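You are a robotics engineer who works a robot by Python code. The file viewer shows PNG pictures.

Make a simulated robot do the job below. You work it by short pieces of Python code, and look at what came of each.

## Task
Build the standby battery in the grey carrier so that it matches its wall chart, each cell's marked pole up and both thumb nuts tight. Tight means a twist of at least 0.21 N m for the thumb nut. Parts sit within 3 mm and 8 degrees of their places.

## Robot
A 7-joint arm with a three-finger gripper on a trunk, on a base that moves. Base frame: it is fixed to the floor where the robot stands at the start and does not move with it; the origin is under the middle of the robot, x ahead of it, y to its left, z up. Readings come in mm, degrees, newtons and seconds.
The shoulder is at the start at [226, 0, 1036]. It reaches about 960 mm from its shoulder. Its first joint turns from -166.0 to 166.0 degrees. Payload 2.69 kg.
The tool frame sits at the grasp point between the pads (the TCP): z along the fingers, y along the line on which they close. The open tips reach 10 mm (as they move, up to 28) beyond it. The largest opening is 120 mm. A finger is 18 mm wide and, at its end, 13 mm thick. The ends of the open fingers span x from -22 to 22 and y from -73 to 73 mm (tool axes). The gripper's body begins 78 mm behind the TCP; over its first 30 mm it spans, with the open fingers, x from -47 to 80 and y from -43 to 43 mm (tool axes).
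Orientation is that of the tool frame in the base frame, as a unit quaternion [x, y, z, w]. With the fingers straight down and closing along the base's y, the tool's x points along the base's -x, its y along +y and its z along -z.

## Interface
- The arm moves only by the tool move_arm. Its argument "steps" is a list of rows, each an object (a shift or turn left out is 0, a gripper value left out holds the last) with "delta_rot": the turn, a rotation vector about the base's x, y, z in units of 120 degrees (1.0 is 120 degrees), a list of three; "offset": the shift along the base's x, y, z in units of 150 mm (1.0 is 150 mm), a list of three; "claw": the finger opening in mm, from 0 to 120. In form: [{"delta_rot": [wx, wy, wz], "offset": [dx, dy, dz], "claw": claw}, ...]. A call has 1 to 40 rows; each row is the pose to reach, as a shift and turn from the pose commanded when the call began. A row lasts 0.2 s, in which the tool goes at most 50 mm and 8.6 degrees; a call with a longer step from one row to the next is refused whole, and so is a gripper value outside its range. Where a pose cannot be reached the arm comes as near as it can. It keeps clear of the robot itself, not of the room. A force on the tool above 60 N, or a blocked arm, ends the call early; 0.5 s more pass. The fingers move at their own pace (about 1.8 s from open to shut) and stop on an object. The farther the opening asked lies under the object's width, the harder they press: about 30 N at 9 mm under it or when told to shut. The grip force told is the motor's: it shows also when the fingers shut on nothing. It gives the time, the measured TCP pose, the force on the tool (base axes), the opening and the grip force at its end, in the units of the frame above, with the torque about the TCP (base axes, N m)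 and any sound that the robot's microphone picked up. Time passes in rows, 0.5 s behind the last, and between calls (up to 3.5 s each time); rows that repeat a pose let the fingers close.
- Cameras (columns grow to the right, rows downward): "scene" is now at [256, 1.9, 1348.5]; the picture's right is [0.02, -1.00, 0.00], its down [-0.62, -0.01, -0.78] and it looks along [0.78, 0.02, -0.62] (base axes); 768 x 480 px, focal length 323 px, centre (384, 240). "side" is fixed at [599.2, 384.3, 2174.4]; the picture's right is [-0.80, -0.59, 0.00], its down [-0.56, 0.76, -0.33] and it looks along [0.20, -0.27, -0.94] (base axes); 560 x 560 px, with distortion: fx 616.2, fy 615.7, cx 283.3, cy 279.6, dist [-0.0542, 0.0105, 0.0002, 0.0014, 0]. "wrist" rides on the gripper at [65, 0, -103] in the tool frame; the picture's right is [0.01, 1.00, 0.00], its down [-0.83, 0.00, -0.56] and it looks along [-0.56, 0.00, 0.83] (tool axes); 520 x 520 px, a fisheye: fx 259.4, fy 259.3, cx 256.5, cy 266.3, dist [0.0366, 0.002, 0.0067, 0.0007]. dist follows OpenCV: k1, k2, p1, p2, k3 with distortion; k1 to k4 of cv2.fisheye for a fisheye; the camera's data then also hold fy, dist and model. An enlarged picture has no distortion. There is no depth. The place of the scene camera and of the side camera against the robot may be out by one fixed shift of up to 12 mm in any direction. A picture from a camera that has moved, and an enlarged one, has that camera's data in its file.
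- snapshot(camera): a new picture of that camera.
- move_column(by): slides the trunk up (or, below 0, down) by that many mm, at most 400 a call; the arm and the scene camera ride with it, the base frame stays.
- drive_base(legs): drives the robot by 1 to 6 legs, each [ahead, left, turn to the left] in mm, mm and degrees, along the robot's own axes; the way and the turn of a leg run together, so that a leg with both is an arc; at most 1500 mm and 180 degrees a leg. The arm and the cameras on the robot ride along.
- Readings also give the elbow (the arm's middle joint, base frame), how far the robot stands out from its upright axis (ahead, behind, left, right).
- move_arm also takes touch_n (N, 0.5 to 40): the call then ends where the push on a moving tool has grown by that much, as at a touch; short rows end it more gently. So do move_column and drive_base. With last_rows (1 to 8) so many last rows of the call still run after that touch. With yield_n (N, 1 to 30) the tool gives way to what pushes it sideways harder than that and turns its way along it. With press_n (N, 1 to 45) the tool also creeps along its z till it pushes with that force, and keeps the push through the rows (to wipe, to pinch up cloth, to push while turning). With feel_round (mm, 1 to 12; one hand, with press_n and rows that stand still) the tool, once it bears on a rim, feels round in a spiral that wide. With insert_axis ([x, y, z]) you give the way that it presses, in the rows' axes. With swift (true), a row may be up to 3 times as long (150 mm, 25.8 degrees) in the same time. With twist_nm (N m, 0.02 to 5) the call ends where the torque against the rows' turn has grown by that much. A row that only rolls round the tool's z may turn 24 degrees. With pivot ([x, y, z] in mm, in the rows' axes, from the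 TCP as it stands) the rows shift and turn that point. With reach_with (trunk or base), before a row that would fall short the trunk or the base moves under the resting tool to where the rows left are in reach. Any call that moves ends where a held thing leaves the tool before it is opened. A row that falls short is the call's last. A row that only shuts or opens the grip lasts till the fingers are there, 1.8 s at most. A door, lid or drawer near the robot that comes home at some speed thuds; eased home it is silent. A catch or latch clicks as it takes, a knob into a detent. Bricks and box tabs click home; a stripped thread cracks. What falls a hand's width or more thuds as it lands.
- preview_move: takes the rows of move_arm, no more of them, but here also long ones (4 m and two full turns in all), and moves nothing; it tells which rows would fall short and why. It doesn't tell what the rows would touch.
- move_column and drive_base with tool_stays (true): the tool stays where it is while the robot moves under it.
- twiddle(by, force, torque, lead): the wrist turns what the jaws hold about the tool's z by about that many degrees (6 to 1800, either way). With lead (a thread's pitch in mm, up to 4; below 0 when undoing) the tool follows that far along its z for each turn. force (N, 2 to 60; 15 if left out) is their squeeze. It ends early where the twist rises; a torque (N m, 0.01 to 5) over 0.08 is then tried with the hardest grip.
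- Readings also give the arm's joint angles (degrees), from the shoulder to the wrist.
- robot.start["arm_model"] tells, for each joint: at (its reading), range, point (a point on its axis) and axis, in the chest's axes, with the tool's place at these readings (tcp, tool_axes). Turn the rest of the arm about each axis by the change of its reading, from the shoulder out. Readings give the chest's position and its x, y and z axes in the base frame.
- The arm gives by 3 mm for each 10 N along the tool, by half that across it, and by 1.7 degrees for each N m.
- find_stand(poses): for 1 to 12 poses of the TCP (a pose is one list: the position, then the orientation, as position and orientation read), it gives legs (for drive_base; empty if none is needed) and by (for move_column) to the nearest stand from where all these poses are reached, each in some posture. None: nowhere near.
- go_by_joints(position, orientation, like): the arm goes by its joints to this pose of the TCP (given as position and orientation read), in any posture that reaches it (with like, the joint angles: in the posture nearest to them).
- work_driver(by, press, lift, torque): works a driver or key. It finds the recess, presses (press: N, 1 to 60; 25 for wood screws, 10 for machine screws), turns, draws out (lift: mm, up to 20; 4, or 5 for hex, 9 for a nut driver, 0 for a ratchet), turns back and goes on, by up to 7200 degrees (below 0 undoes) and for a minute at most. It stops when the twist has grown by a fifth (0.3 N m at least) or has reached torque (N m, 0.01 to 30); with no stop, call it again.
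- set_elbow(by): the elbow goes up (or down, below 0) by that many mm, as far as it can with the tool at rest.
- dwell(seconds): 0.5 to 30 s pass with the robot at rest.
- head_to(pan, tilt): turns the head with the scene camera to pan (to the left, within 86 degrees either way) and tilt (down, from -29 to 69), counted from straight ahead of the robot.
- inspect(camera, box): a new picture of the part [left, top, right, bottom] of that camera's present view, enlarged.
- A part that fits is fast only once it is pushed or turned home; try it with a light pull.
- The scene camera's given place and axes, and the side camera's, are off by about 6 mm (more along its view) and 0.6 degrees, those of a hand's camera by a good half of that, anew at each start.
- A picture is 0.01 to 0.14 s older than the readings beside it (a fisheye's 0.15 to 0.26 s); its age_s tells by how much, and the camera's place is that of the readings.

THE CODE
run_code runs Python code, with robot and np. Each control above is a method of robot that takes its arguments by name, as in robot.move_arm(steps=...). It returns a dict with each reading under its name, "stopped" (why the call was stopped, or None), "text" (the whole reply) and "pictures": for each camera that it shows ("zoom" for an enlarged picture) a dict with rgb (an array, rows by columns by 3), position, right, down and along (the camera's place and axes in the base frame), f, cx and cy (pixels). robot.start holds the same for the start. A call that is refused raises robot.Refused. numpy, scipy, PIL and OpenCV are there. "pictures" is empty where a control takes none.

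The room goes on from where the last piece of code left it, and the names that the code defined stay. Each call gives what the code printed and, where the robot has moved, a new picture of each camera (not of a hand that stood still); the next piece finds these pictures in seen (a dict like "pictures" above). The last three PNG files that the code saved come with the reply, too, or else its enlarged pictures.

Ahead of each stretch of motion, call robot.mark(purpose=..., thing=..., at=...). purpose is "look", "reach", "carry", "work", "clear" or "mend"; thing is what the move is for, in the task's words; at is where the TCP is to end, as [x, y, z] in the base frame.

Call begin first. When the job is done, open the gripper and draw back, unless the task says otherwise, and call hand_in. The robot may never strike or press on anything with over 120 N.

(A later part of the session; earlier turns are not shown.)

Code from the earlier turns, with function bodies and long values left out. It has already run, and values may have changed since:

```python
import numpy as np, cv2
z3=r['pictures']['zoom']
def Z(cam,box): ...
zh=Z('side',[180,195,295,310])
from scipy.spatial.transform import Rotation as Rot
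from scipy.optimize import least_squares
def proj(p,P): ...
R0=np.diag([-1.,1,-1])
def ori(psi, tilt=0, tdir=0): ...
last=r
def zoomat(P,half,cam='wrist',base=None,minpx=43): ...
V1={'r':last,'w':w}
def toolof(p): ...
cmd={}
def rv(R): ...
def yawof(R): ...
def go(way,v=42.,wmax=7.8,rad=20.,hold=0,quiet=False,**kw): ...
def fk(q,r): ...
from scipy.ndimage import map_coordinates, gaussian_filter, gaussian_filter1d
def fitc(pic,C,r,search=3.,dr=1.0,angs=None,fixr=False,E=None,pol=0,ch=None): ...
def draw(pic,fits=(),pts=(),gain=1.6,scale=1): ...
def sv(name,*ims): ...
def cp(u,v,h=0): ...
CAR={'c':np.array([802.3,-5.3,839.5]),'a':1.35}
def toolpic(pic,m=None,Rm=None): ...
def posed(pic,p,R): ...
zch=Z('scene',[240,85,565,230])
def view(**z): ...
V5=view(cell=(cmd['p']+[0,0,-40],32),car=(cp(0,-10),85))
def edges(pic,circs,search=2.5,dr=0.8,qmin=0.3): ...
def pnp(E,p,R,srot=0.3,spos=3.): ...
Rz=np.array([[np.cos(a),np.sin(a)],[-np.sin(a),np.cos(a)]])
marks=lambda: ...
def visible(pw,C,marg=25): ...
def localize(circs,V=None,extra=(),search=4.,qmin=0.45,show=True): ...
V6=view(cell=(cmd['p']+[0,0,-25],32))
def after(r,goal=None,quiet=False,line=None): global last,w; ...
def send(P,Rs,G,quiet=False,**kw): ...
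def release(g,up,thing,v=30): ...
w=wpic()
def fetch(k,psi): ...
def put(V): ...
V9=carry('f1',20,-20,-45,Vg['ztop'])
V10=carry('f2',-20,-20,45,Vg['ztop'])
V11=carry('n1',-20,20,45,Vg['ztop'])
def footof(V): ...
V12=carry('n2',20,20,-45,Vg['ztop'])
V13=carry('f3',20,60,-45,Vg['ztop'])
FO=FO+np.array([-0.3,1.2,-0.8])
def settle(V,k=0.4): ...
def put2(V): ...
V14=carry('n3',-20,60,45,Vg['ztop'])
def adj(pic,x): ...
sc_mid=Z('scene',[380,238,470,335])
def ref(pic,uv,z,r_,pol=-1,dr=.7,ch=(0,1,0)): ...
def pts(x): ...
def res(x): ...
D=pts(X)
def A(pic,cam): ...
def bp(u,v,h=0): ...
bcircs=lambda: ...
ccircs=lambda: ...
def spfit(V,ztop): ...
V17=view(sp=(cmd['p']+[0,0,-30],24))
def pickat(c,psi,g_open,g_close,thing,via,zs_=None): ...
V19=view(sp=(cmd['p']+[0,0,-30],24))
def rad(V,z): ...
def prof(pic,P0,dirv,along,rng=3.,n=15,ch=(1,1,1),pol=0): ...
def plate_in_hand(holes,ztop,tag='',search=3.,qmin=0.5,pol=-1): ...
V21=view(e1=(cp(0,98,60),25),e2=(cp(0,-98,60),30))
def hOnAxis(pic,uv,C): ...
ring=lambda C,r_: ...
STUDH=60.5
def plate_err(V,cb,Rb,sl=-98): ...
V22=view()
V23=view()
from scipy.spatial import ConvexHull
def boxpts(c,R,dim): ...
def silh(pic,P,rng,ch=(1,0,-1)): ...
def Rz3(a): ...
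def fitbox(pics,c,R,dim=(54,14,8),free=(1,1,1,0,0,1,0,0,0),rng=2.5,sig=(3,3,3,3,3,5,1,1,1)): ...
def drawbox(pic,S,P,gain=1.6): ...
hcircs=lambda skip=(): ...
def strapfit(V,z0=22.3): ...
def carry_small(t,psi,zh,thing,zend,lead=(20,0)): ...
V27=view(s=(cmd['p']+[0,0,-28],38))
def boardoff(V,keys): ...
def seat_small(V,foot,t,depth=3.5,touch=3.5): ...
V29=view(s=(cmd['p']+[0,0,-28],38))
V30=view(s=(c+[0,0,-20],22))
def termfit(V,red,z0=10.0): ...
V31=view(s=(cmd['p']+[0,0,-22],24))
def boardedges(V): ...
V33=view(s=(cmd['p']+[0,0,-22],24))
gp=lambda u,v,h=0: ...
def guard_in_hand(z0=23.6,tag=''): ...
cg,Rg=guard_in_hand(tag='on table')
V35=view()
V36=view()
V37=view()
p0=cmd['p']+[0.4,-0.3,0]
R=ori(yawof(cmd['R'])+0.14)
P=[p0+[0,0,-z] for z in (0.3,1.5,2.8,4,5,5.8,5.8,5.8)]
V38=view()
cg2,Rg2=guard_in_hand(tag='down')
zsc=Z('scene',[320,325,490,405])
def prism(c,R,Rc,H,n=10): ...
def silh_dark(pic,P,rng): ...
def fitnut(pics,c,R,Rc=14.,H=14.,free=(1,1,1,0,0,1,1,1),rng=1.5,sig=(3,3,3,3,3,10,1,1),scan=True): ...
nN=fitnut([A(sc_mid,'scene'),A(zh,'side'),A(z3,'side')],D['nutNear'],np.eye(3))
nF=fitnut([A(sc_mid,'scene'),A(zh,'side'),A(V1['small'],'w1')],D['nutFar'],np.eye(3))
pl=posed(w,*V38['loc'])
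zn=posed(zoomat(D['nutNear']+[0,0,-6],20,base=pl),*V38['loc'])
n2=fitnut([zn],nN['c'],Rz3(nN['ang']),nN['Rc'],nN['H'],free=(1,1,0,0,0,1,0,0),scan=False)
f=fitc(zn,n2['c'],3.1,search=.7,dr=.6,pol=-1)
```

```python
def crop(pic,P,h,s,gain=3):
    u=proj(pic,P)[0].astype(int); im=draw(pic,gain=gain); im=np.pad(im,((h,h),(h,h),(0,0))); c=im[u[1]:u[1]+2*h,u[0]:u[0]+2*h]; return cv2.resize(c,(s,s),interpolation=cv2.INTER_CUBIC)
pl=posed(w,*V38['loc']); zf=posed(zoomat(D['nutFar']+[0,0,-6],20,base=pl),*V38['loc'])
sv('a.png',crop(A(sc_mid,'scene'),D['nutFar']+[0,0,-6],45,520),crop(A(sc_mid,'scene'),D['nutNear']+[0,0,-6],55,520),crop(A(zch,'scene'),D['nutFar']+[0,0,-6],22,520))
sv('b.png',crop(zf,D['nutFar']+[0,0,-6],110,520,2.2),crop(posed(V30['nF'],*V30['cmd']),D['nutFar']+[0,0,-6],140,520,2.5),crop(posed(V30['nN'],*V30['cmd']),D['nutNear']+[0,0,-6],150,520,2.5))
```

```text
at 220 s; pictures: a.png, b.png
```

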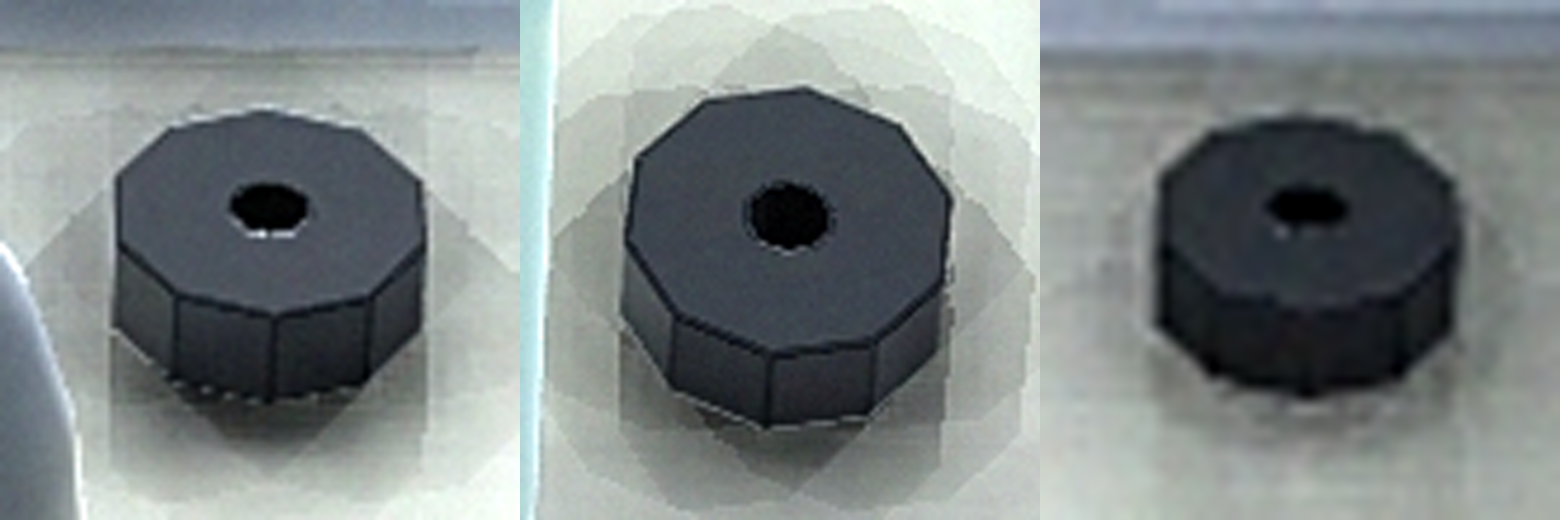

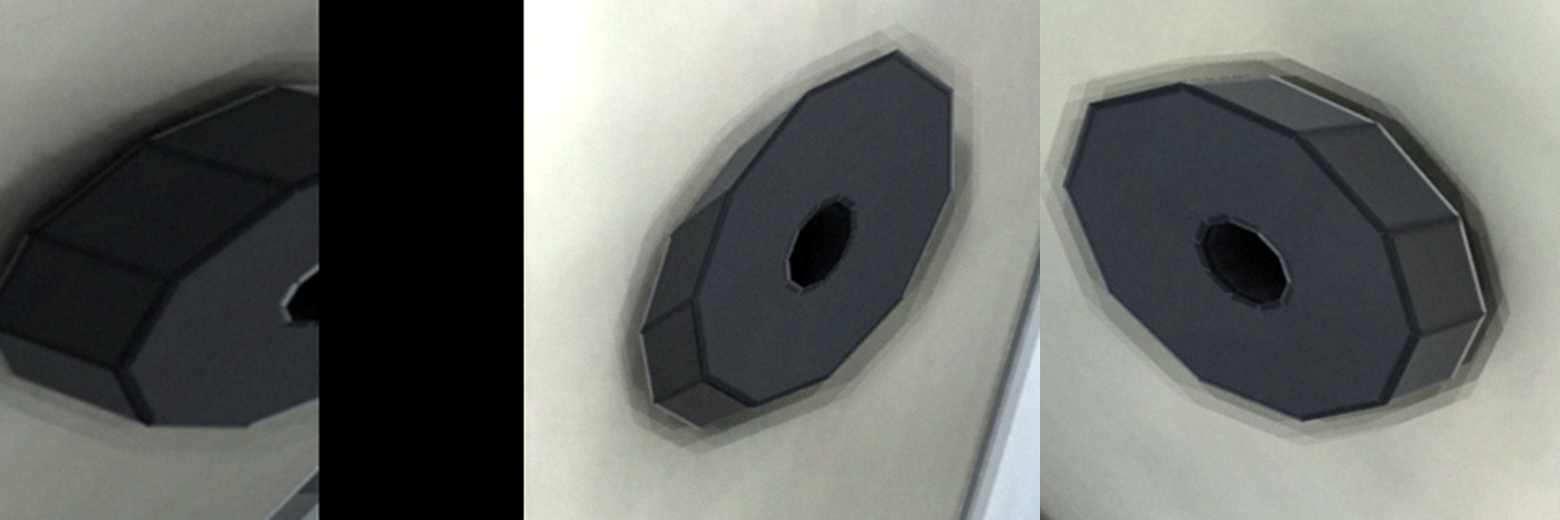

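```python
release(70,26,'clear guard')
c=np.array([918.0,-16.0,849.8]); p=cmd['p'].copy(); psi=-7.8
r=pickat(c,psi,40,19,'thumb nut',[((p[0]+8,p[1],948),-84,66),((c[0]-12,c[1],935),psi-4,42)])
assert 24.5<r['finger_gap']<29
def nut_in_hand(V,z0=20.7,Rn=None):
    tp=toolpic(V['s']); Rn=R0@Rz3(90) if Rn is None else Rn
    f=fitc(tp,(0,0.1,z0),3.15,search=2,dr=.5,pol=-1,E=Rn.T[:2])
    n=fitnut([tp],f['c'],Rn,14.0,9.6,free=(1,1,0,0,0,1,0,0),rng=0.8,scan=False)
    print(' bore',f['c'],'r %.2f q %.2f'%(f['r'],f['q']),'| outline',n['c'],'ang %.1f cost %.2f'%(n['ang'],n['cost'])); V['bore']=f; V['nut']=n
    im=drawbox(tp,n['SS'][0],n['P'],gain=2.5)
    for u in proj(tp,f['pts']): cv2.circle(im,(int(u[0]),int(u[1])),1,(255,255,0),-1)
    return im
V39=view(s=(c+[0,0,-24],24)); localize(marks(),V39); im0=nut_in_hand(V39)
t=cp(0,-98,STUDH); p=cmd['p'].copy()
robot.mark(purpose='carry',thing='thumb nut',at=[float(t[0]),float(t[1]),932.])
r=go([(p+[0,0,30],None,None),((p[0]-25,p[1]-18,955),None,None),((t[0]+10,t[1]+7,960),None,None),((t[0],t[1],953),None,None),((t[0],t[1],939),None,None)],v=32,rad=12,hold=4)
V40=view(s=(cmd['p']+[0,0,-24],24)); localize(marks(),V40); sv('a.png',im0,nut_in_hand(V40))
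zsc=Z('scene',[425,305,510,385]); sv('b.png',draw(zsc,gain=2))
```

```text
t 226.5 stop  | tcp [918.25 -17.13 848.85] yaw -7.61 err [ 0.25 -1.13 -0.95] [-0.11 -0.33  0.19] | F [0.9, -0.3, 0.2] T [0.0, -0.01, -0.01] gap 26.3 grip 20.6
    ['mean force: [0.21, -0.02, 0.05]', "joints allow a turn about the tool's z of: [220.0, -120.0]"]
loc: used [('m10', np.float64(1.0)), ('m11', np.float64(1.0)), ('m12', np.float64(0.99)), ('m13', np.float64(1.0))] dp [ 0.12  0.23 -0.41] drot [-0.09 -0.74  0.42] res 0.098
 bore [-0.22 -0.06 20.7 ] r 3.28 q 0.90 | outline [-0.14 -0.07 20.7 ] ang 1.1 cost 0.40
t 229.2 stop  | tcp [803.31 -99.96 940.16] yaw -7.61 err [-1.3   1.51  1.16] [-0.09 -0.01  0.19] | F [0.1, -0.3, -0.9] T [-0.02, 0.02, -0.02] gap 26.3 grip 21.0
    ['mean force: [0.03, -0.03, -0.23]', "joints allow a turn about the tool's z of: [250.0, -100.0]"]
loc: used [('m00', np.float64(1.0)), ('m01', np.float64(1.0)), ('m02', np.float64(1.0)), ('m03', np.float64(1.0)), ('m10', np.float64(0.46)), ('m11', np.float64(0.34)), ('m12', np.float64(0.36)), ('m13', np.float64(0.49))] dp [-0.06  1.7   0.18] drot [ 0.03 -0.13  0.4 ] res 0.073
 bore [-0.18 -0.76 20.7 ] r 3.30 q 0.54 | outline [-0.03 -0.08 20.7 ] ang 1.1 cost 0.28
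at 229 s; pictures: scene, wrist, side, a.png, b.png
```

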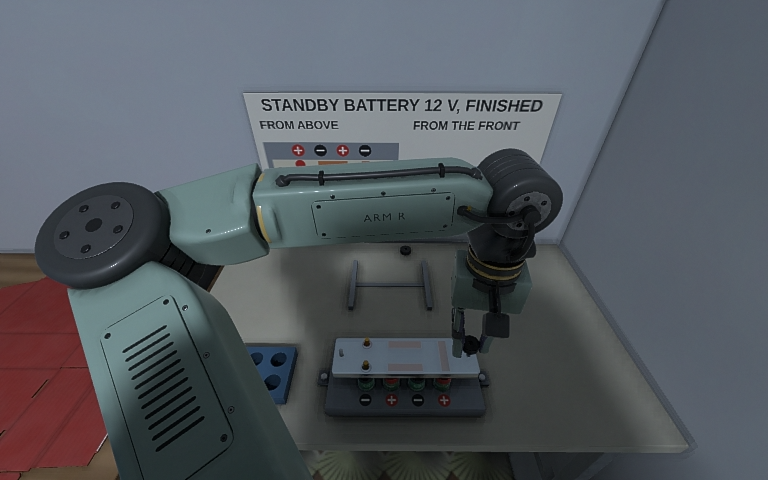

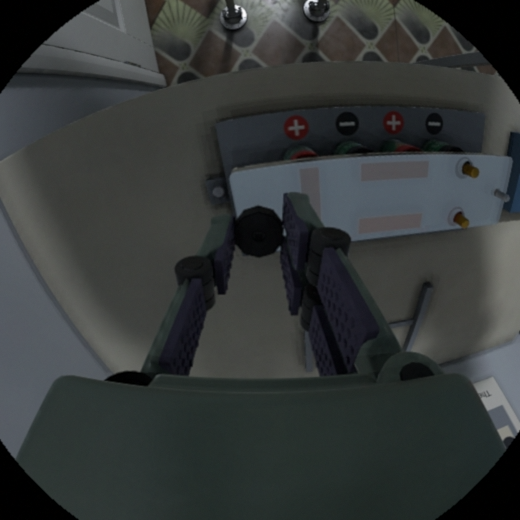

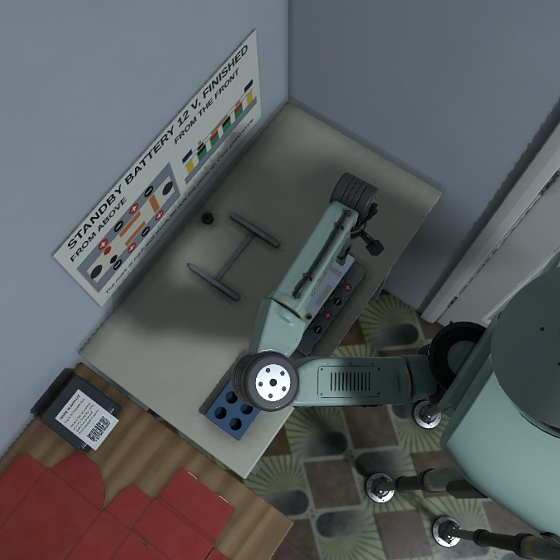

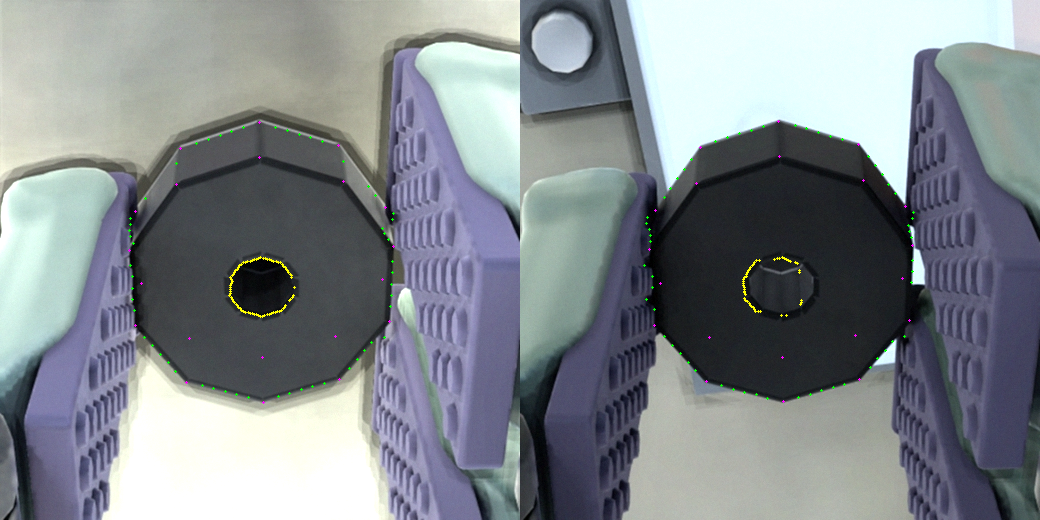

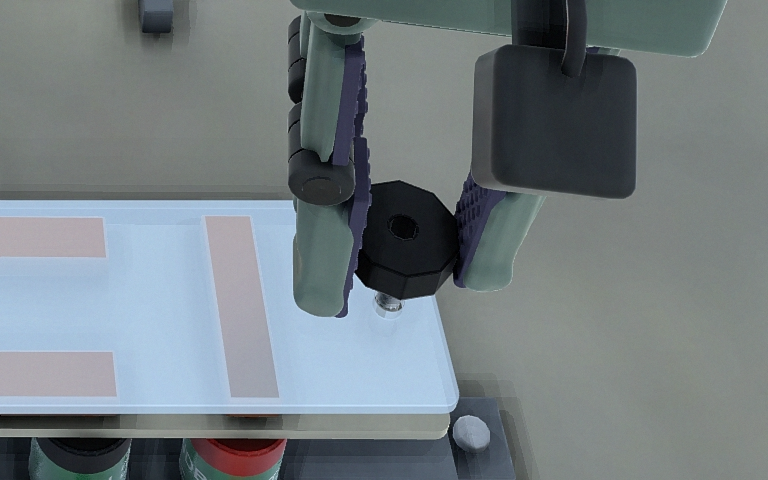

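```python
footn=np.array([-0.1,-0.07,34.2])
def nut_on(V,foot,t,reach=9.,touch=3.):
    def err():
        p_,R_=V['loc']; return t-(p_+R_@foot)
    def drift(): return (V['loc'][0]-cmd['p'])*[1,1,0]
    d=err()+0.55*drift(); print('correction',err(),'->',d)
    if np.hypot(*drift()[:2])>0.8 or np.hypot(*d[:2])>1.2:
        q=cmd['p']+[d[0],d[1],d[2]+1.8]
        send([q+[0,0,1],q,q,q,q],[cmd['R']]*5,[cmd['g']]*5)
        localize(marks(),V); d=err()+0.4*drift(); print('left',err(),'->',d)
    p0=cmd['p']+[d[0],d[1],0]; h=-d[2]
    zs_=([h*.45] if h>3 else [])+list(np.arange(max(h-1.2,0.3),h+reach,1.0))
    P=[p0-[0,0,z] for z in zs_]
    r=send(P,[cmd['R']]*len(P),[cmd['g']]*len(P),touch_n=touch)
    W=view(s=(cmd['p']+[0,0,-24],24)); localize(marks(),W); p_,R_=W['loc']; e=p_+R_@foot-t; print('nut foot vs stud tip',e)
    if r['stopped']: cmd['p'][2]=p_[2]-0.2
    return e,W
e,W=nut_on(V40,footn,cp(0,-98,STUDH))
sv('a.png',nut_in_hand(W)); zsc=Z('scene',[425,305,510,385]); sv('b.png',draw(zsc,gain=2))
```

```text
correction [-0.11 -1.64 -4.98] -> [-0.14 -0.7  -4.98]
t 230.3 stop  | tcp [ 803.96 -100.82  936.01] yaw -7.58 err [-0.51  1.36  0.19] [-0.06 -0.01  0.22] | F [0.2, 0.2, -0.4] T [-0.01, -0.04, 0.0] gap 26.3 grip 20.5
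    ['mean force: [0.02, 0.03, 0.46]', "joints allow a turn about the tool's z of: [250.0, -100.0]"]
loc: used [('m00', np.float64(1.0)), ('m01', np.float64(1.0)), ('m02', np.float64(1.0)), ('m03', np.float64(1.0)), ('m10', np.float64(0.34)), ('m11', np.float64(0.47)), ('m12', np.float64(0.5)), ('m13', np.float64(0.39))] dp [-2.56  0.87  0.85] drot [ 0.14 -1.63  0.44] res 0.082
left [ 1.64 -0.17 -2.49] -> [ 0.62  0.18 -2.49]
t 233.1 stop stopped in row 11: the force on the tool changed by as much  | tcp [ 804.34 -102.06  927.06] yaw -7.64 err [-0.75 -0.07  0.  ] [-0.02 -0.1   0.16] | F [0.1, 1.7, -0.4] T [0.02, -0.02, -0.03] gap 26.3 grip 19.5
    ["joints allow a turn about the tool's z of: [250.0, -100.0]"]
loc: used [('m00', np.float64(1.0)), ('m01', np.float64(1.0)), ('m02', np.float64(1.0)), ('m03', np.float64(1.0)), ('m10', np.float64(0.51)), ('m11', np.float64(0.5)), ('m12', np.float64(0.39)), ('m13', np.float64(0.53))] dp [ 0.27  0.36 -3.17] drot [ 0.4  -0.02  0.47] res 0.070
nut foot vs stud tip [  0.84  -0.   -10.31]
 bore [ 2.25 -0.15 20.7 ] r 2.82 q 0.59 | outline [ 3.41 -0.21 20.7 ] ang 2.6 cost 0.35
at 233 s; pictures: scene, wrist, side, a.png, b.png
```

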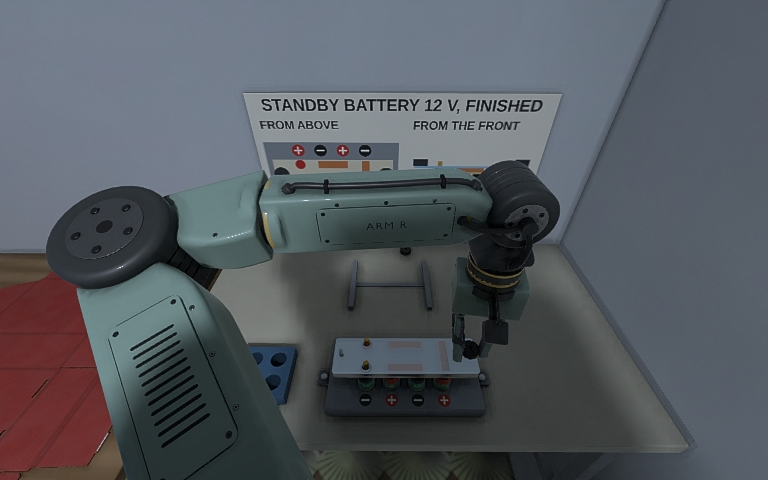

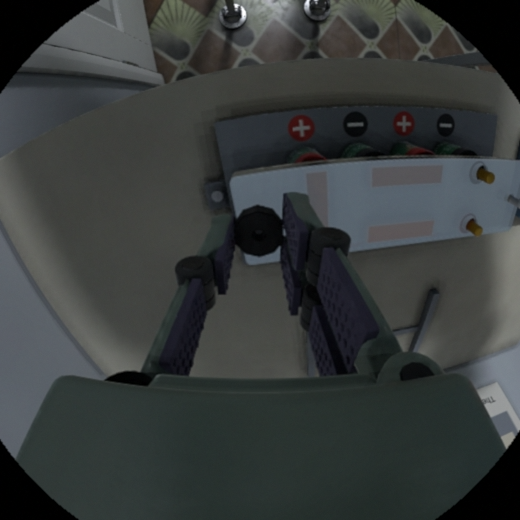

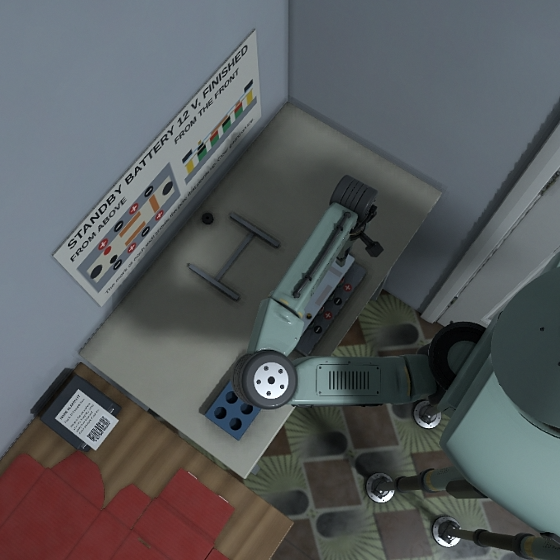

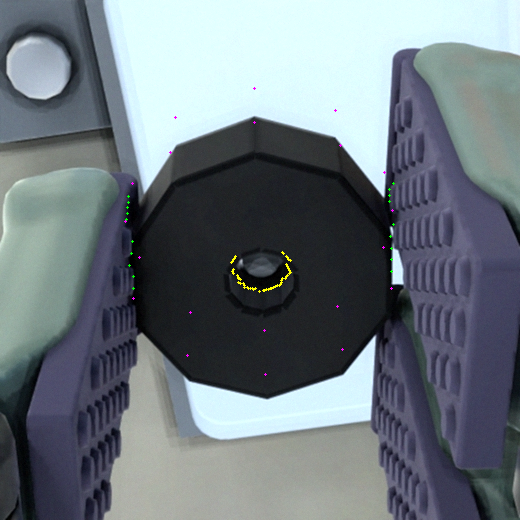

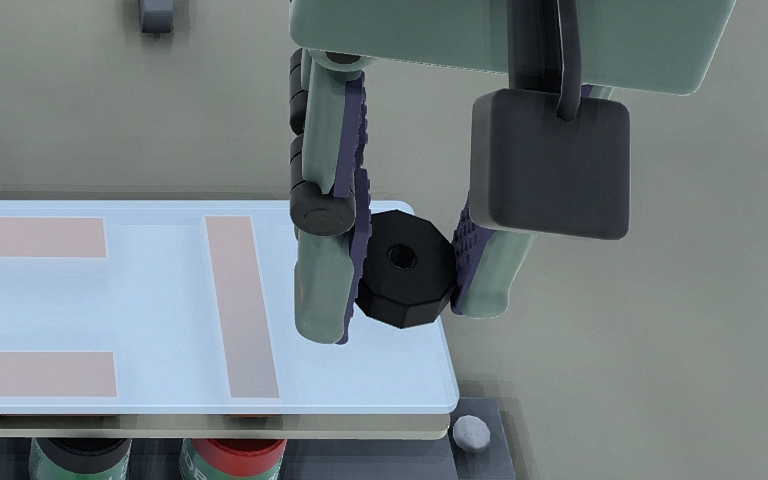

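```python
Vs=[V5,V6,V9,V10,V11,V12,V13,V14,V17,V19,V21,V22,V23,V27,V29,V31,V33,V35,V36,V37]
rows_=[];rhs=[]
for V in Vs:
    Rr=toolof(V['w'])[1]; dlt=rv(V['loc'][1]@Rr.T); rows_.append(np.c_[np.eye(3),Rr]); rhs.append(dlt)
Am=np.concatenate(rows_); b=np.concatenate(rhs); sol=np.linalg.lstsq(np.r_[Am,np.eye(6)*.1],np.r_[b,np.zeros(6)],rcond=None)[0]
print(sol,np.std((b-Am@sol).reshape(-1,3),0))
def Rread(pic):
    Rr=toolof(pic)[1]; return Rot.from_rotvec(np.radians(sol[:3]+Rr@sol[3:])).as_matrix()@Rr
def localize2(V=None,circs=None,search=4.,qmin=0.62,show=True):
    circs=[c for c in marks()] if circs is None else circs
    p0=cmd['p'].copy(); R0_=Rread(w); pw=posed(w,p0,R0_)
    o=pw['position']; keep=[]
    for c in circs:   # leave out marks whose middle lies behind the guard
        s_=(CAR['c'][2]+47.5-o[2])/(c[1][2]-o[2]); q=Rz@((o+s_*(c[1]-o))-CAR['c'])[:2]
        if visible(pw,c[1]) and (abs(q[0])>31.5 or abs(q[1])>112): keep.append(c)
    Zs=[(c,zoomat(c[1],c[2]+6,base=pw)) for c in keep]
    p_,R_=p0,R0_
    for it in range(3):
        E=[]
        for c,z in Zs: E+=edges(posed(z,p_,R_),[c],search=search if it==0 else 0.8,dr=0.8 if it==0 else 0.5,qmin=qmin if it else 0.5)
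        p_,R_,x,e=pnp(E,p0,R0_,srot=0.02)
    if show: print('loc2: used',[(f['name'],round(float(f['q']),2)) for f in E],'dp',x[:3],'drot',x[3:],'vs cmd',rv(R_@cmd['R'].T),'res %.3f'%e)
    if V is not None: V['loc']=(p_,R_); V['E']=E
    return p_,R_
p_,R_=localize2(W); print(p_,cmd['p'],p_+R_@footn-cp(0,-98,STUDH))
tp=toolpic(W['s']); n=fitnut([tp],np.array([0.2,-0.1,20.7]),R0@Rz3(90),14.0,9.6,free=(1,1,1,1,1,1,0,0),rng=0.8,sig=(3,3,.7,2,2,10,1,1),scan=False); print(n['c'],n['ang'],n['tilt'],n['cost'])
sv('a.png',drawbox(tp,n['SS'][0],n['P'],gain=3))
```

```text
[ 0.1   0.03  0.12  0.04 -0.12 -0.08] [0.09 0.1  0.06]
loc2: used [('m00', 1.0), ('m01', 1.0), ('m02', 1.0), ('m03', 1.0)] dp [0.03 0.44 0.59] drot [0.31 0.   0.12] vs cmd [ 0.33 -0.18  0.48] res 0.046
[ 805.12 -101.55  924.27] [ 805.09 -102.    923.69] [ 0.71  0.03 -9.92]
[ 0.54 -0.08 20.4 ] 2.906541380568573 [ 0.11 -0.28] 0.2705740033560205
at 233 s; pictures: a.png
```

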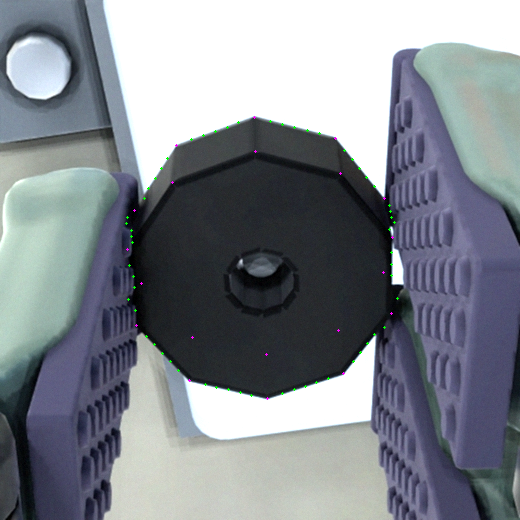

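```python
print(fk(last['joint angles'],last)+FO, fk(V40['r']['joint angles'],V40['r'])+FO, V40['loc'][0])
robot.mark(purpose='work',thing='thumb nut',at=[804.6,-101.5,921.])
q=cmd['p']+[-0.55,0,-0.6]
r=send([q]*3,[cmd['R']]*3,[19]*3)
W=view(s=(cmd['p']+[0,0,-24],24)); p_,R_=localize2(W); print(p_-cp(0,-98))
```

```text
[ 804.66 -101.25  927.47] [803.76 -99.85 940.65] [ 801.91 -101.31  936.67]
t 233.8 stop  | tcp [ 804.36 -101.97  926.94] yaw -7.63 err [-0.17  0.03  3.86] [-0.03 -0.07  0.17] | F [0.6, 0.7, 0.1] T [0.01, -0.01, 0.03] gap 26.3 grip 19.8
    ['mean force: [-0.35, 1.11, 0.1]', "joints allow a turn about the tool's z of: [250.0, -100.0]"]
loc2: used [('m00', 1.0), ('m01', 1.0), ('m02', 1.0), ('m03', 1.0)] dp [0.75 0.07 2.96] drot [0.2  0.   0.06] vs cmd [ 0.2  -0.15  0.43] res 0.045
[ 0.68 -0.45 86.55]
at 234 s; pictures: scene, wrist, side, 883_zoom.png, 884_zoom.png, 885_zoom.png
```

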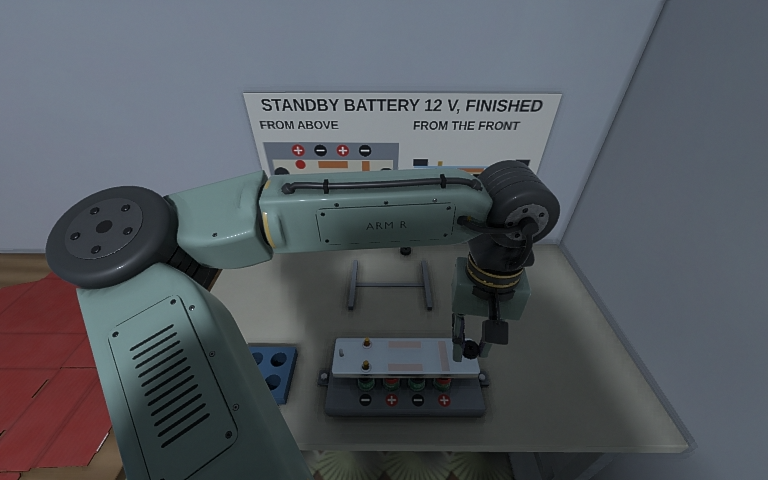

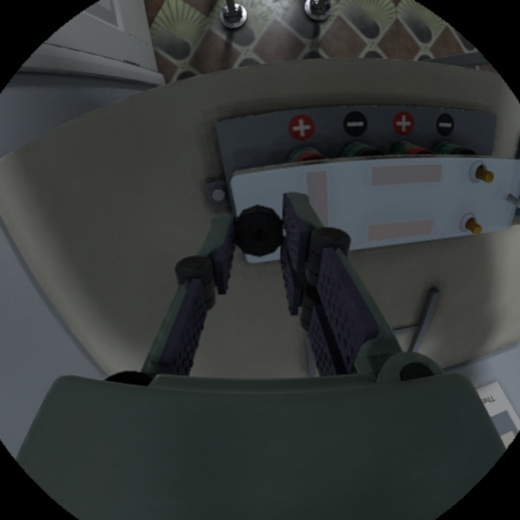

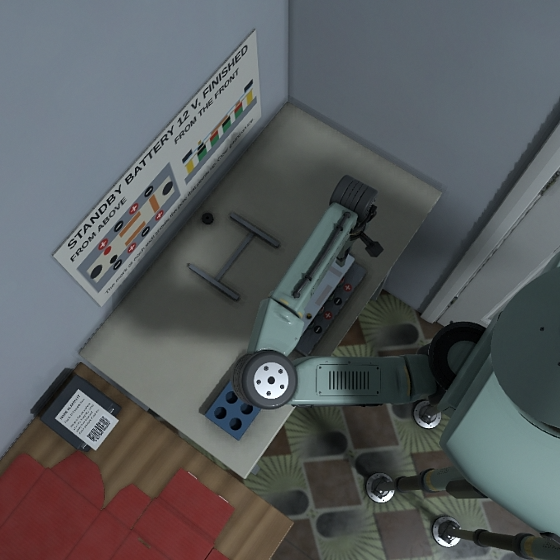

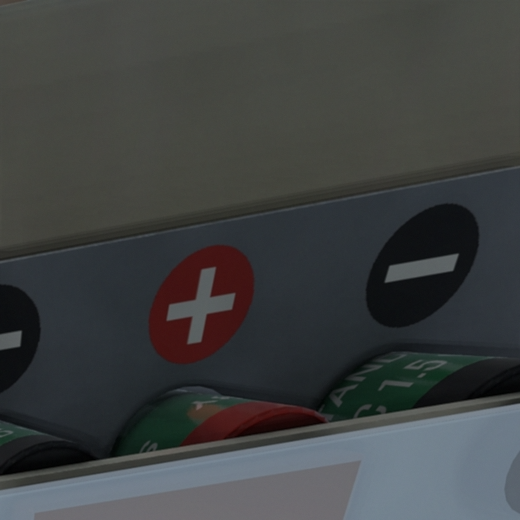

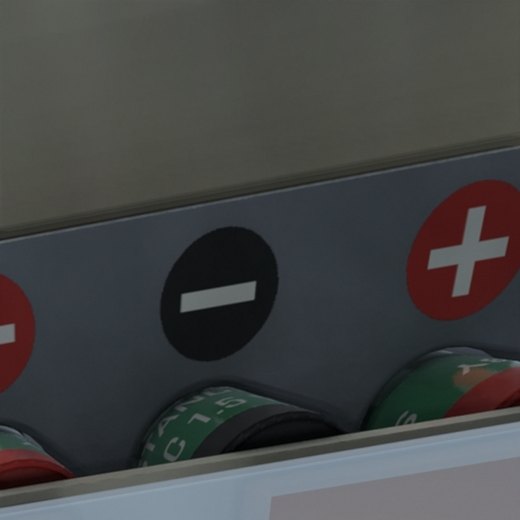

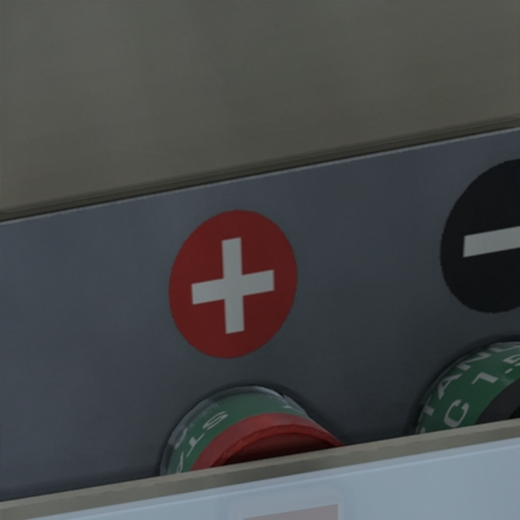

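```python
cmd['p'][2]=926.2
q=cmd['p']+[-0.4,0.3,0]
r=send([q]*7,[cmd['R']]*7,[19]*7,press_n=3)
print(r['text'])
W=view(s=(cmd['p']+[0,0,-26],24)); cmd['p'][2]=r['position'][2]+FO[2]; p_,R_=localize2(W); print(p_-cp(0,-98)); cmd['p'][2]=p_[2]-0.9
tp=toolpic(W['s']); n=fitnut([tp],np.array([0.4,-0.1,20.5]),R0@Rz3(90),14.0,9.6,free=(1,1,1,1,1,1,0,0),rng=0.8,sig=(3,3,.7,2,2,10,1,1),scan=False); print(n['c'],n['ang'],n['tilt'],n['cost'])
sv('a.png',drawbox(tp,n['SS'][0],n['P'],gain=3))
```

```text
t 235.4 stop  | tcp [ 805.11 -102.38  925.15] yaw -7.53 err [ 0.97 -0.69 -1.05] [ 0.01 -0.1   0.27] | F [0.8, 0.5, 2.2] T [0.06, -0.02, 0.0] gap 26.3 grip 19.9
    ['mean force: [0.9, 0.57, 2.28]', "joints allow a turn about the tool's z of: [250.0, -100.0]"]
time: 235.4
position: [807.4, -104.1, 928.3]
orientation: [0.066, 0.998, 0.001, 0.0]
force: [0.8, 0.5, 2.2]
mean force: [0.9, 0.57, 2.28]
ft_torque: [0.06, -0.02, 0.0]
finger_gap: 26.3
grasp_force: 19.9
joint angles: [-47.3, 105.8, 74.5, 130.6, -111.9, -91.0, -77.7]
elbow: [743.9, 252.6, 1145.2]
joints allow a turn about the tool's z of: [250.0, -100.0]
trunk travel left (down, up): [-614.0, -1.0]
robot x, y, heading: [263.5, 19.0, 0.4]
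stands out: [593.0, 306.0, 306.0, 306.0]
chest position: [387.0, 20.8, 1038.1]
chest axes: [[1.0, 0.0046, 0.0001], [-0.0046, 1.0, -0.0001], [-0.0001, 0.0001, 1.0]]
head pan, tilt: [1.1, 38.6]
loc2: used [('m00', 1.0), ('m01', 1.0), ('m02', 1.0), ('m03', 1.0)] dp [ 0.69  0.12 -0.26] drot [ 0.01  0.   -0.04] vs cmd [ 0.05 -0.18  0.43] res 0.051
[ 0.22 -0.11 85.14]
[ 0.49 -0.08 20.51] 2.8935554209258427 [ 0.32 -0.06] 0.27408408076679003
at 235 s; pictures: scene, wrist, side, a.png
```

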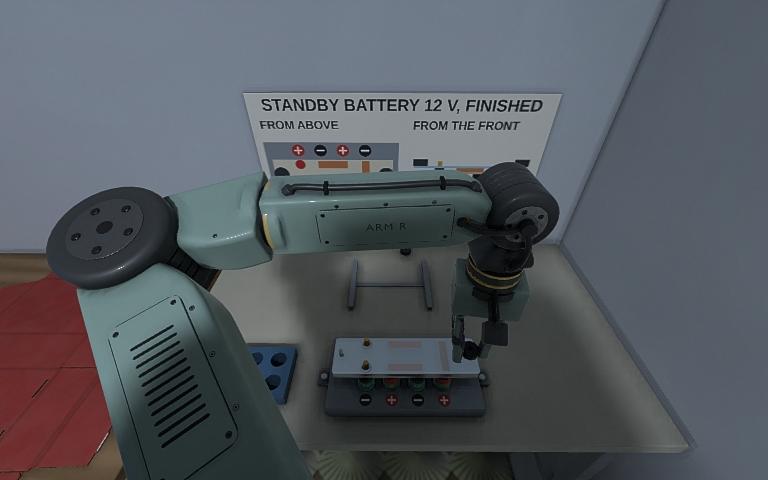

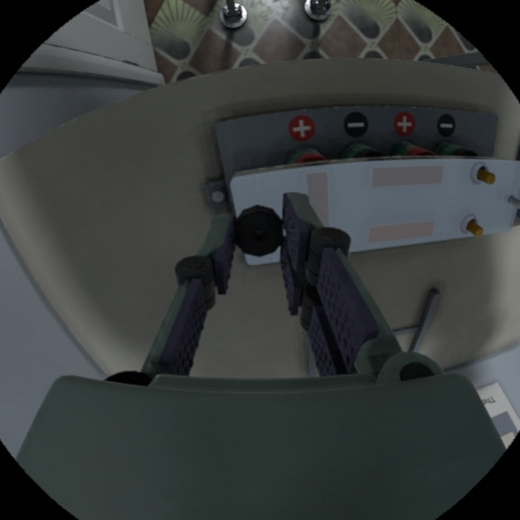

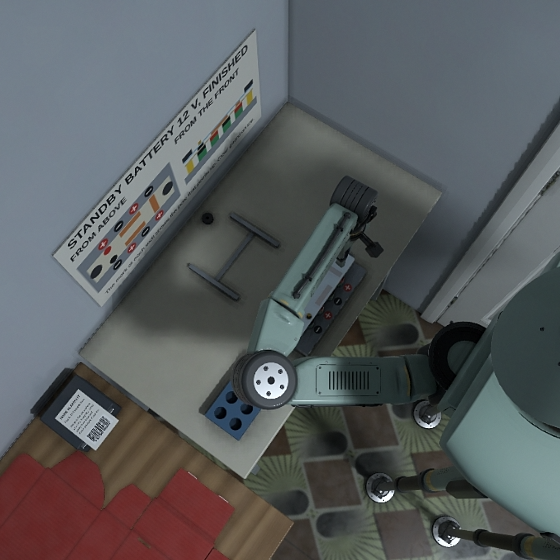

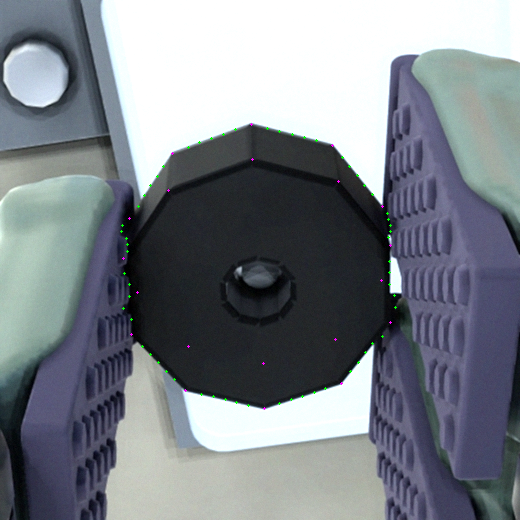

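```python
def tw(**kw):
    r=robot.twiddle(**kw); after(r,None); print(r['text']); return r
r=tw(by=900,force=15,lead=1.0)
cmd['g']=r['finger_gap']
def nutlook(stud,h0):
    W=view(s=(stud+[0,0,h0-4],24)); p_,R_=localize2(W); print('tool vs stud',p_-stud)
    q=posed(W['s'],p_,R_); best=None
    n=fitnut([q],stud+[0,0,h0],np.eye(3),14.0,9.6,free=(1,1,1,1,1,1,0,0),rng=1.2,sig=(.15,.15,3,1,1,10,1,1))
    print('nut top',n['c']-stud,'ang %.1f'%n['ang'],'tilt',n['tilt'],'cost %.2f'%n['cost']); W['n']=n
    sv('a.png',drawbox(q,n['SS'][0],n['P'],gain=3)); return W
W=nutlook(cp(0,-98),62.3)
zsc=Z('scene',[320,315,500,410]); sv('b.png',draw(zsc,scale=2))
```

```text
t 296.0 stop  | tcp [ 805.46 -101.16  929.29] yaw 172.22 err [0. 0. 0.] [0. 0. 0.] | F [-0.1, -0.3, -0.3] T [0.01, 0.02, 0.05] gap 39.2 grip 0.0
    ['mean force: [-0.05, -0.04, 0.04]', 'fingers rolled: 900.0', 'strokes: 6']
time: 296.0
position: [807.6, -102.6, 932.1]
orientation: [0.998, -0.067, 0.0, 0.0]
force: [-0.1, -0.3, -0.3]
mean force: [-0.05, -0.04, 0.04]
ft_torque: [0.01, 0.02, 0.05]
finger_gap: 39.2
grasp_force: 0.0
joint angles: [-38.3, 82.5, 63.2, 130.4, -102.3, -115.2, 95.0]
elbow: [788.8, 218.9, 1007.2]
trunk travel left (down, up): [-615.0, -2.0]
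robot x, y, heading: [263.5, 19.0, 0.4]
stands out: [632.0, 306.0, 306.0, 306.0]
chest position: [386.9, 19.3, 1038.9]
chest axes: [[1.0, 0.0046, 0.0], [-0.0046, 1.0, 0.0], [0.0, 0.0, 1.0]]
head pan, tilt: [1.1, 38.6]
fingers rolled: 900.0
strokes: 6
loc2: used [('m10', 1.0), ('m11', 1.0), ('m12', 1.0), ('m13', 1.0)] dp [-0.36 -0.39 -1.81] drot [ 0.01 -0.    0.01] vs cmd [0.16 0.13 0.21] res 0.082
tool vs stud [ 0.49 -0.07 87.98]
nut top [-0.11  0.11 61.8 ] ang 14.7 tilt [0.43 0.24] cost 0.11
at 296 s; pictures: scene, wrist, side, a.png, b.png
```

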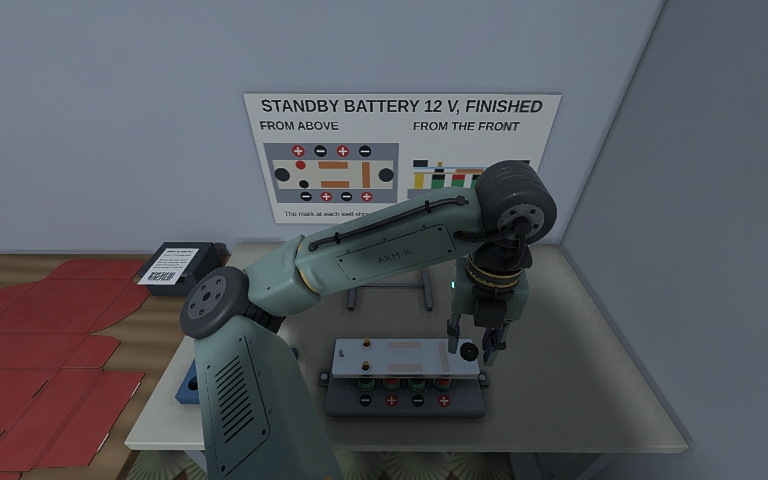

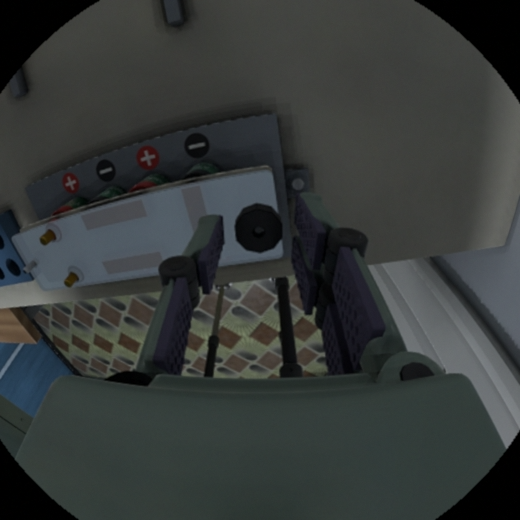

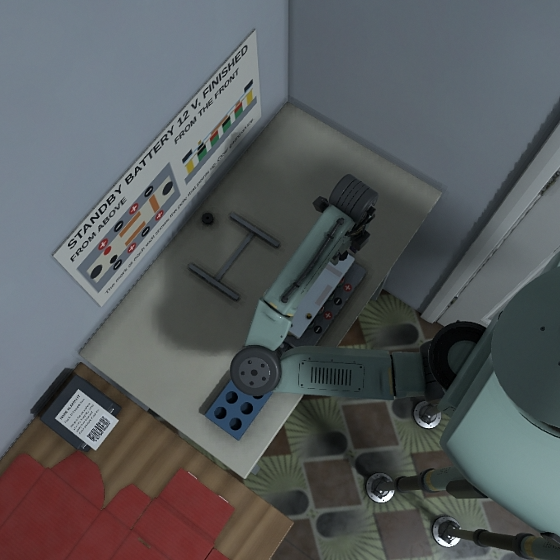

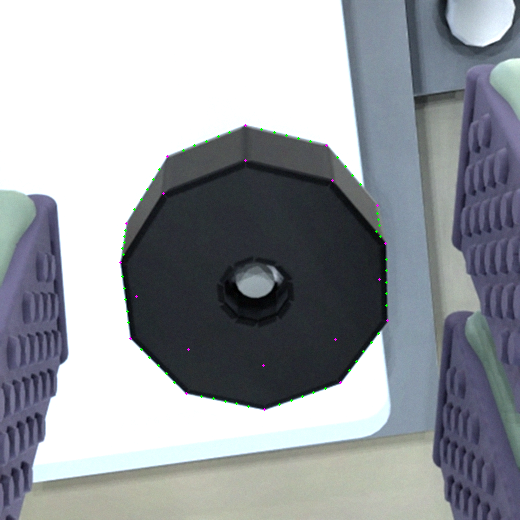

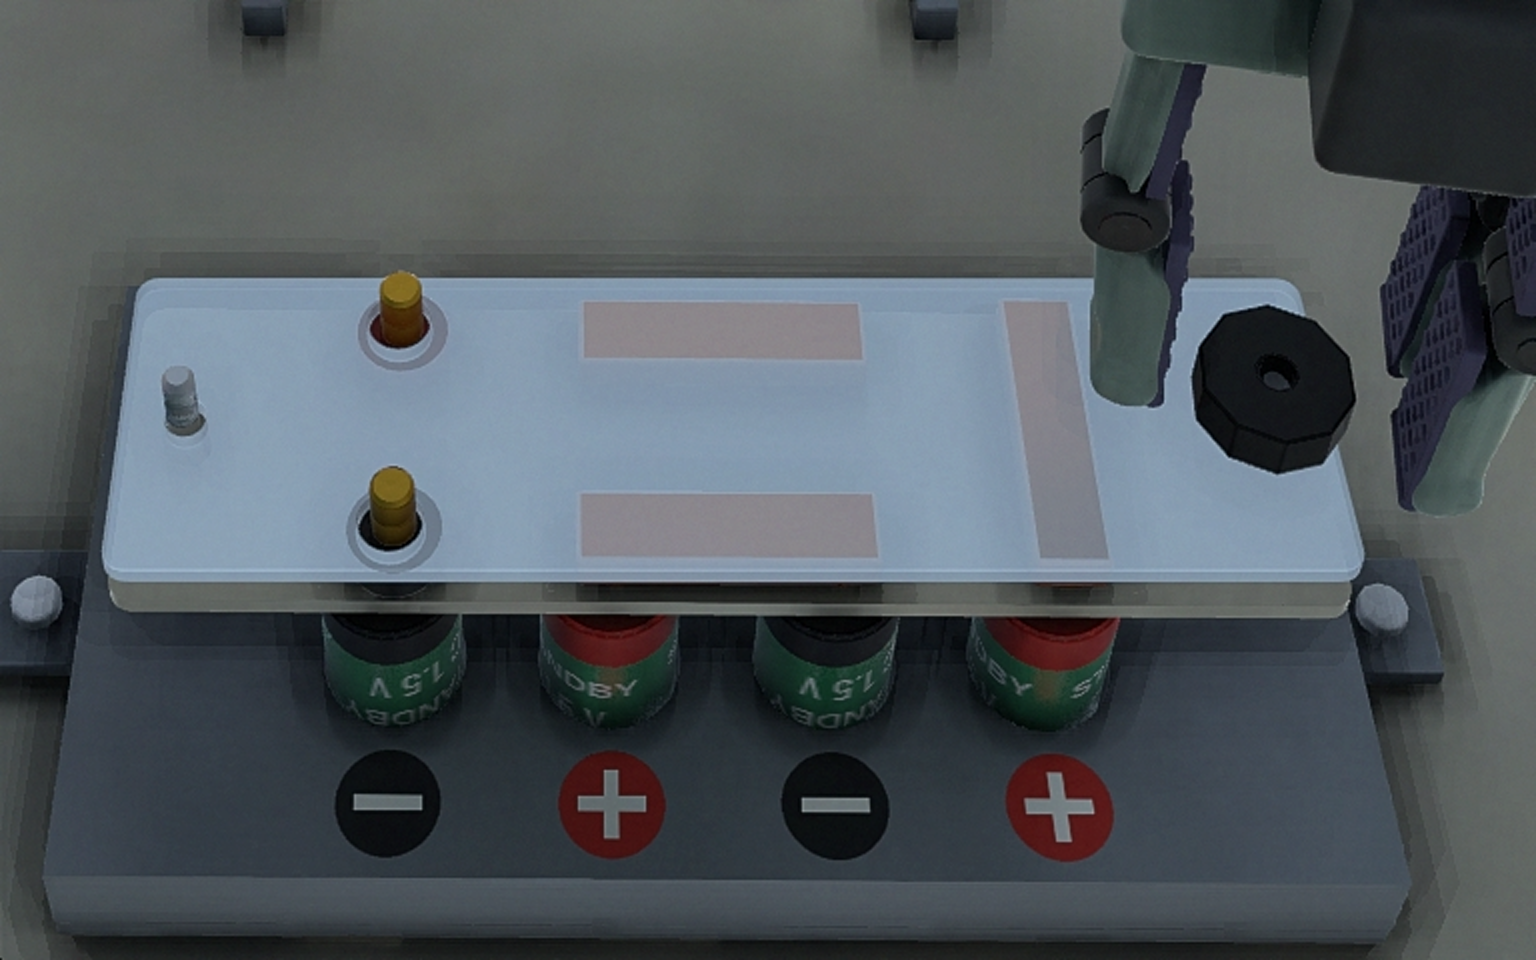

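```python
cmd['p']=W['loc'][0].copy(); psi_now=yawof(cmd['R']); psi_now-=360*(psi_now>100); print(psi_now)
st=cp(0,-98)
def rollto(psi_a,psi_b,target,g,step=22.):
    n=int(np.ceil(abs(psi_b-psi_a)/step)); R_a=cmd['R'].copy(); p=cmd['p'].copy()
    P=[p]*n; Rs=[R_a@Rz3(-(psi_b-psi_a)*(i+1)/n) for i in range(n)]
    P+=[(p+target)/2,target,target,target]; Rs+=[ori(psi_b)]*4
    return P,Rs,[g]*len(P)
def send_roll(P,Rs,G,angles):
    """rows whose turn about the vertical is given outright (may pass 180 degrees)"""
    rows=[]
    for p,R,g,a in zip(P,Rs,G,angles):
        v=rv(R@cmd['R'].T); ang=np.linalg.norm(v)
        if ang>1e-6:
            u=v/ang; cands=[u*(ang+360*k) for k in (-1,0,1)]; v=min(cands,key=lambda c:abs(c[2]-a))
        rows.append({'offset':[float(x) for x in (p-cmd['p'])/150],'delta_rot':[float(x) for x in v/120],'claw':float(g)})
    print(robot.preview_move(steps=rows)['text'])
    r=robot.move_arm(steps=rows); return after(r,(np.array(P[-1],float),Rs[-1],G[-1]))
robot.mark(purpose='work',thing='thumb nut',at=[float(st[0]),float(st[1]),921.])
P,Rs,G=rollto(psi_now,-39.6,st+[-0.2,0,81.6],38)
n=len(P)-4; r=send_roll(P,Rs,G,[(-39.6-psi_now)*min(1,(i+1)/n) for i in range(len(P))])
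print(r['joint angles'],r['elbow'])
W=nutlook(st,61.8)
```

```text
-187.779362697781
every row is in reach
t 298.3 stop  | tcp [ 802.96 -101.22  922.68] yaw -39.55 err [-1.44  0.25  1.58] [0.28 0.28 0.05] | F [0.1, 0.1, 0.9] T [0.0, -0.03, 0.01] gap 38.3 grip 0.2
    ['mean force: [-0.23, -0.75, 0.18]', "joints allow a turn about the tool's z of: [220.0, -130.0]"]
[-47.9, 108.4, 76.3, 130.9, -112.9, -88.2, -45.0] [741.2, 249.3, 1159.6]
loc2: used [('m01', 1.0), ('m02', 1.0), ('m03', 1.0)] dp [0.06 0.02 0.52] drot [ 0.01 -0.    0.09] vs cmd [0.28 0.25 0.34] res 0.053
tool vs stud [-0.14  0.02 82.12]
nut top [ 0.24  0.01 62.16] ang 14.7 tilt [-0.15 -0.2 ] cost 0.05
at 298 s; pictures: scene, wrist, side, a.png
```

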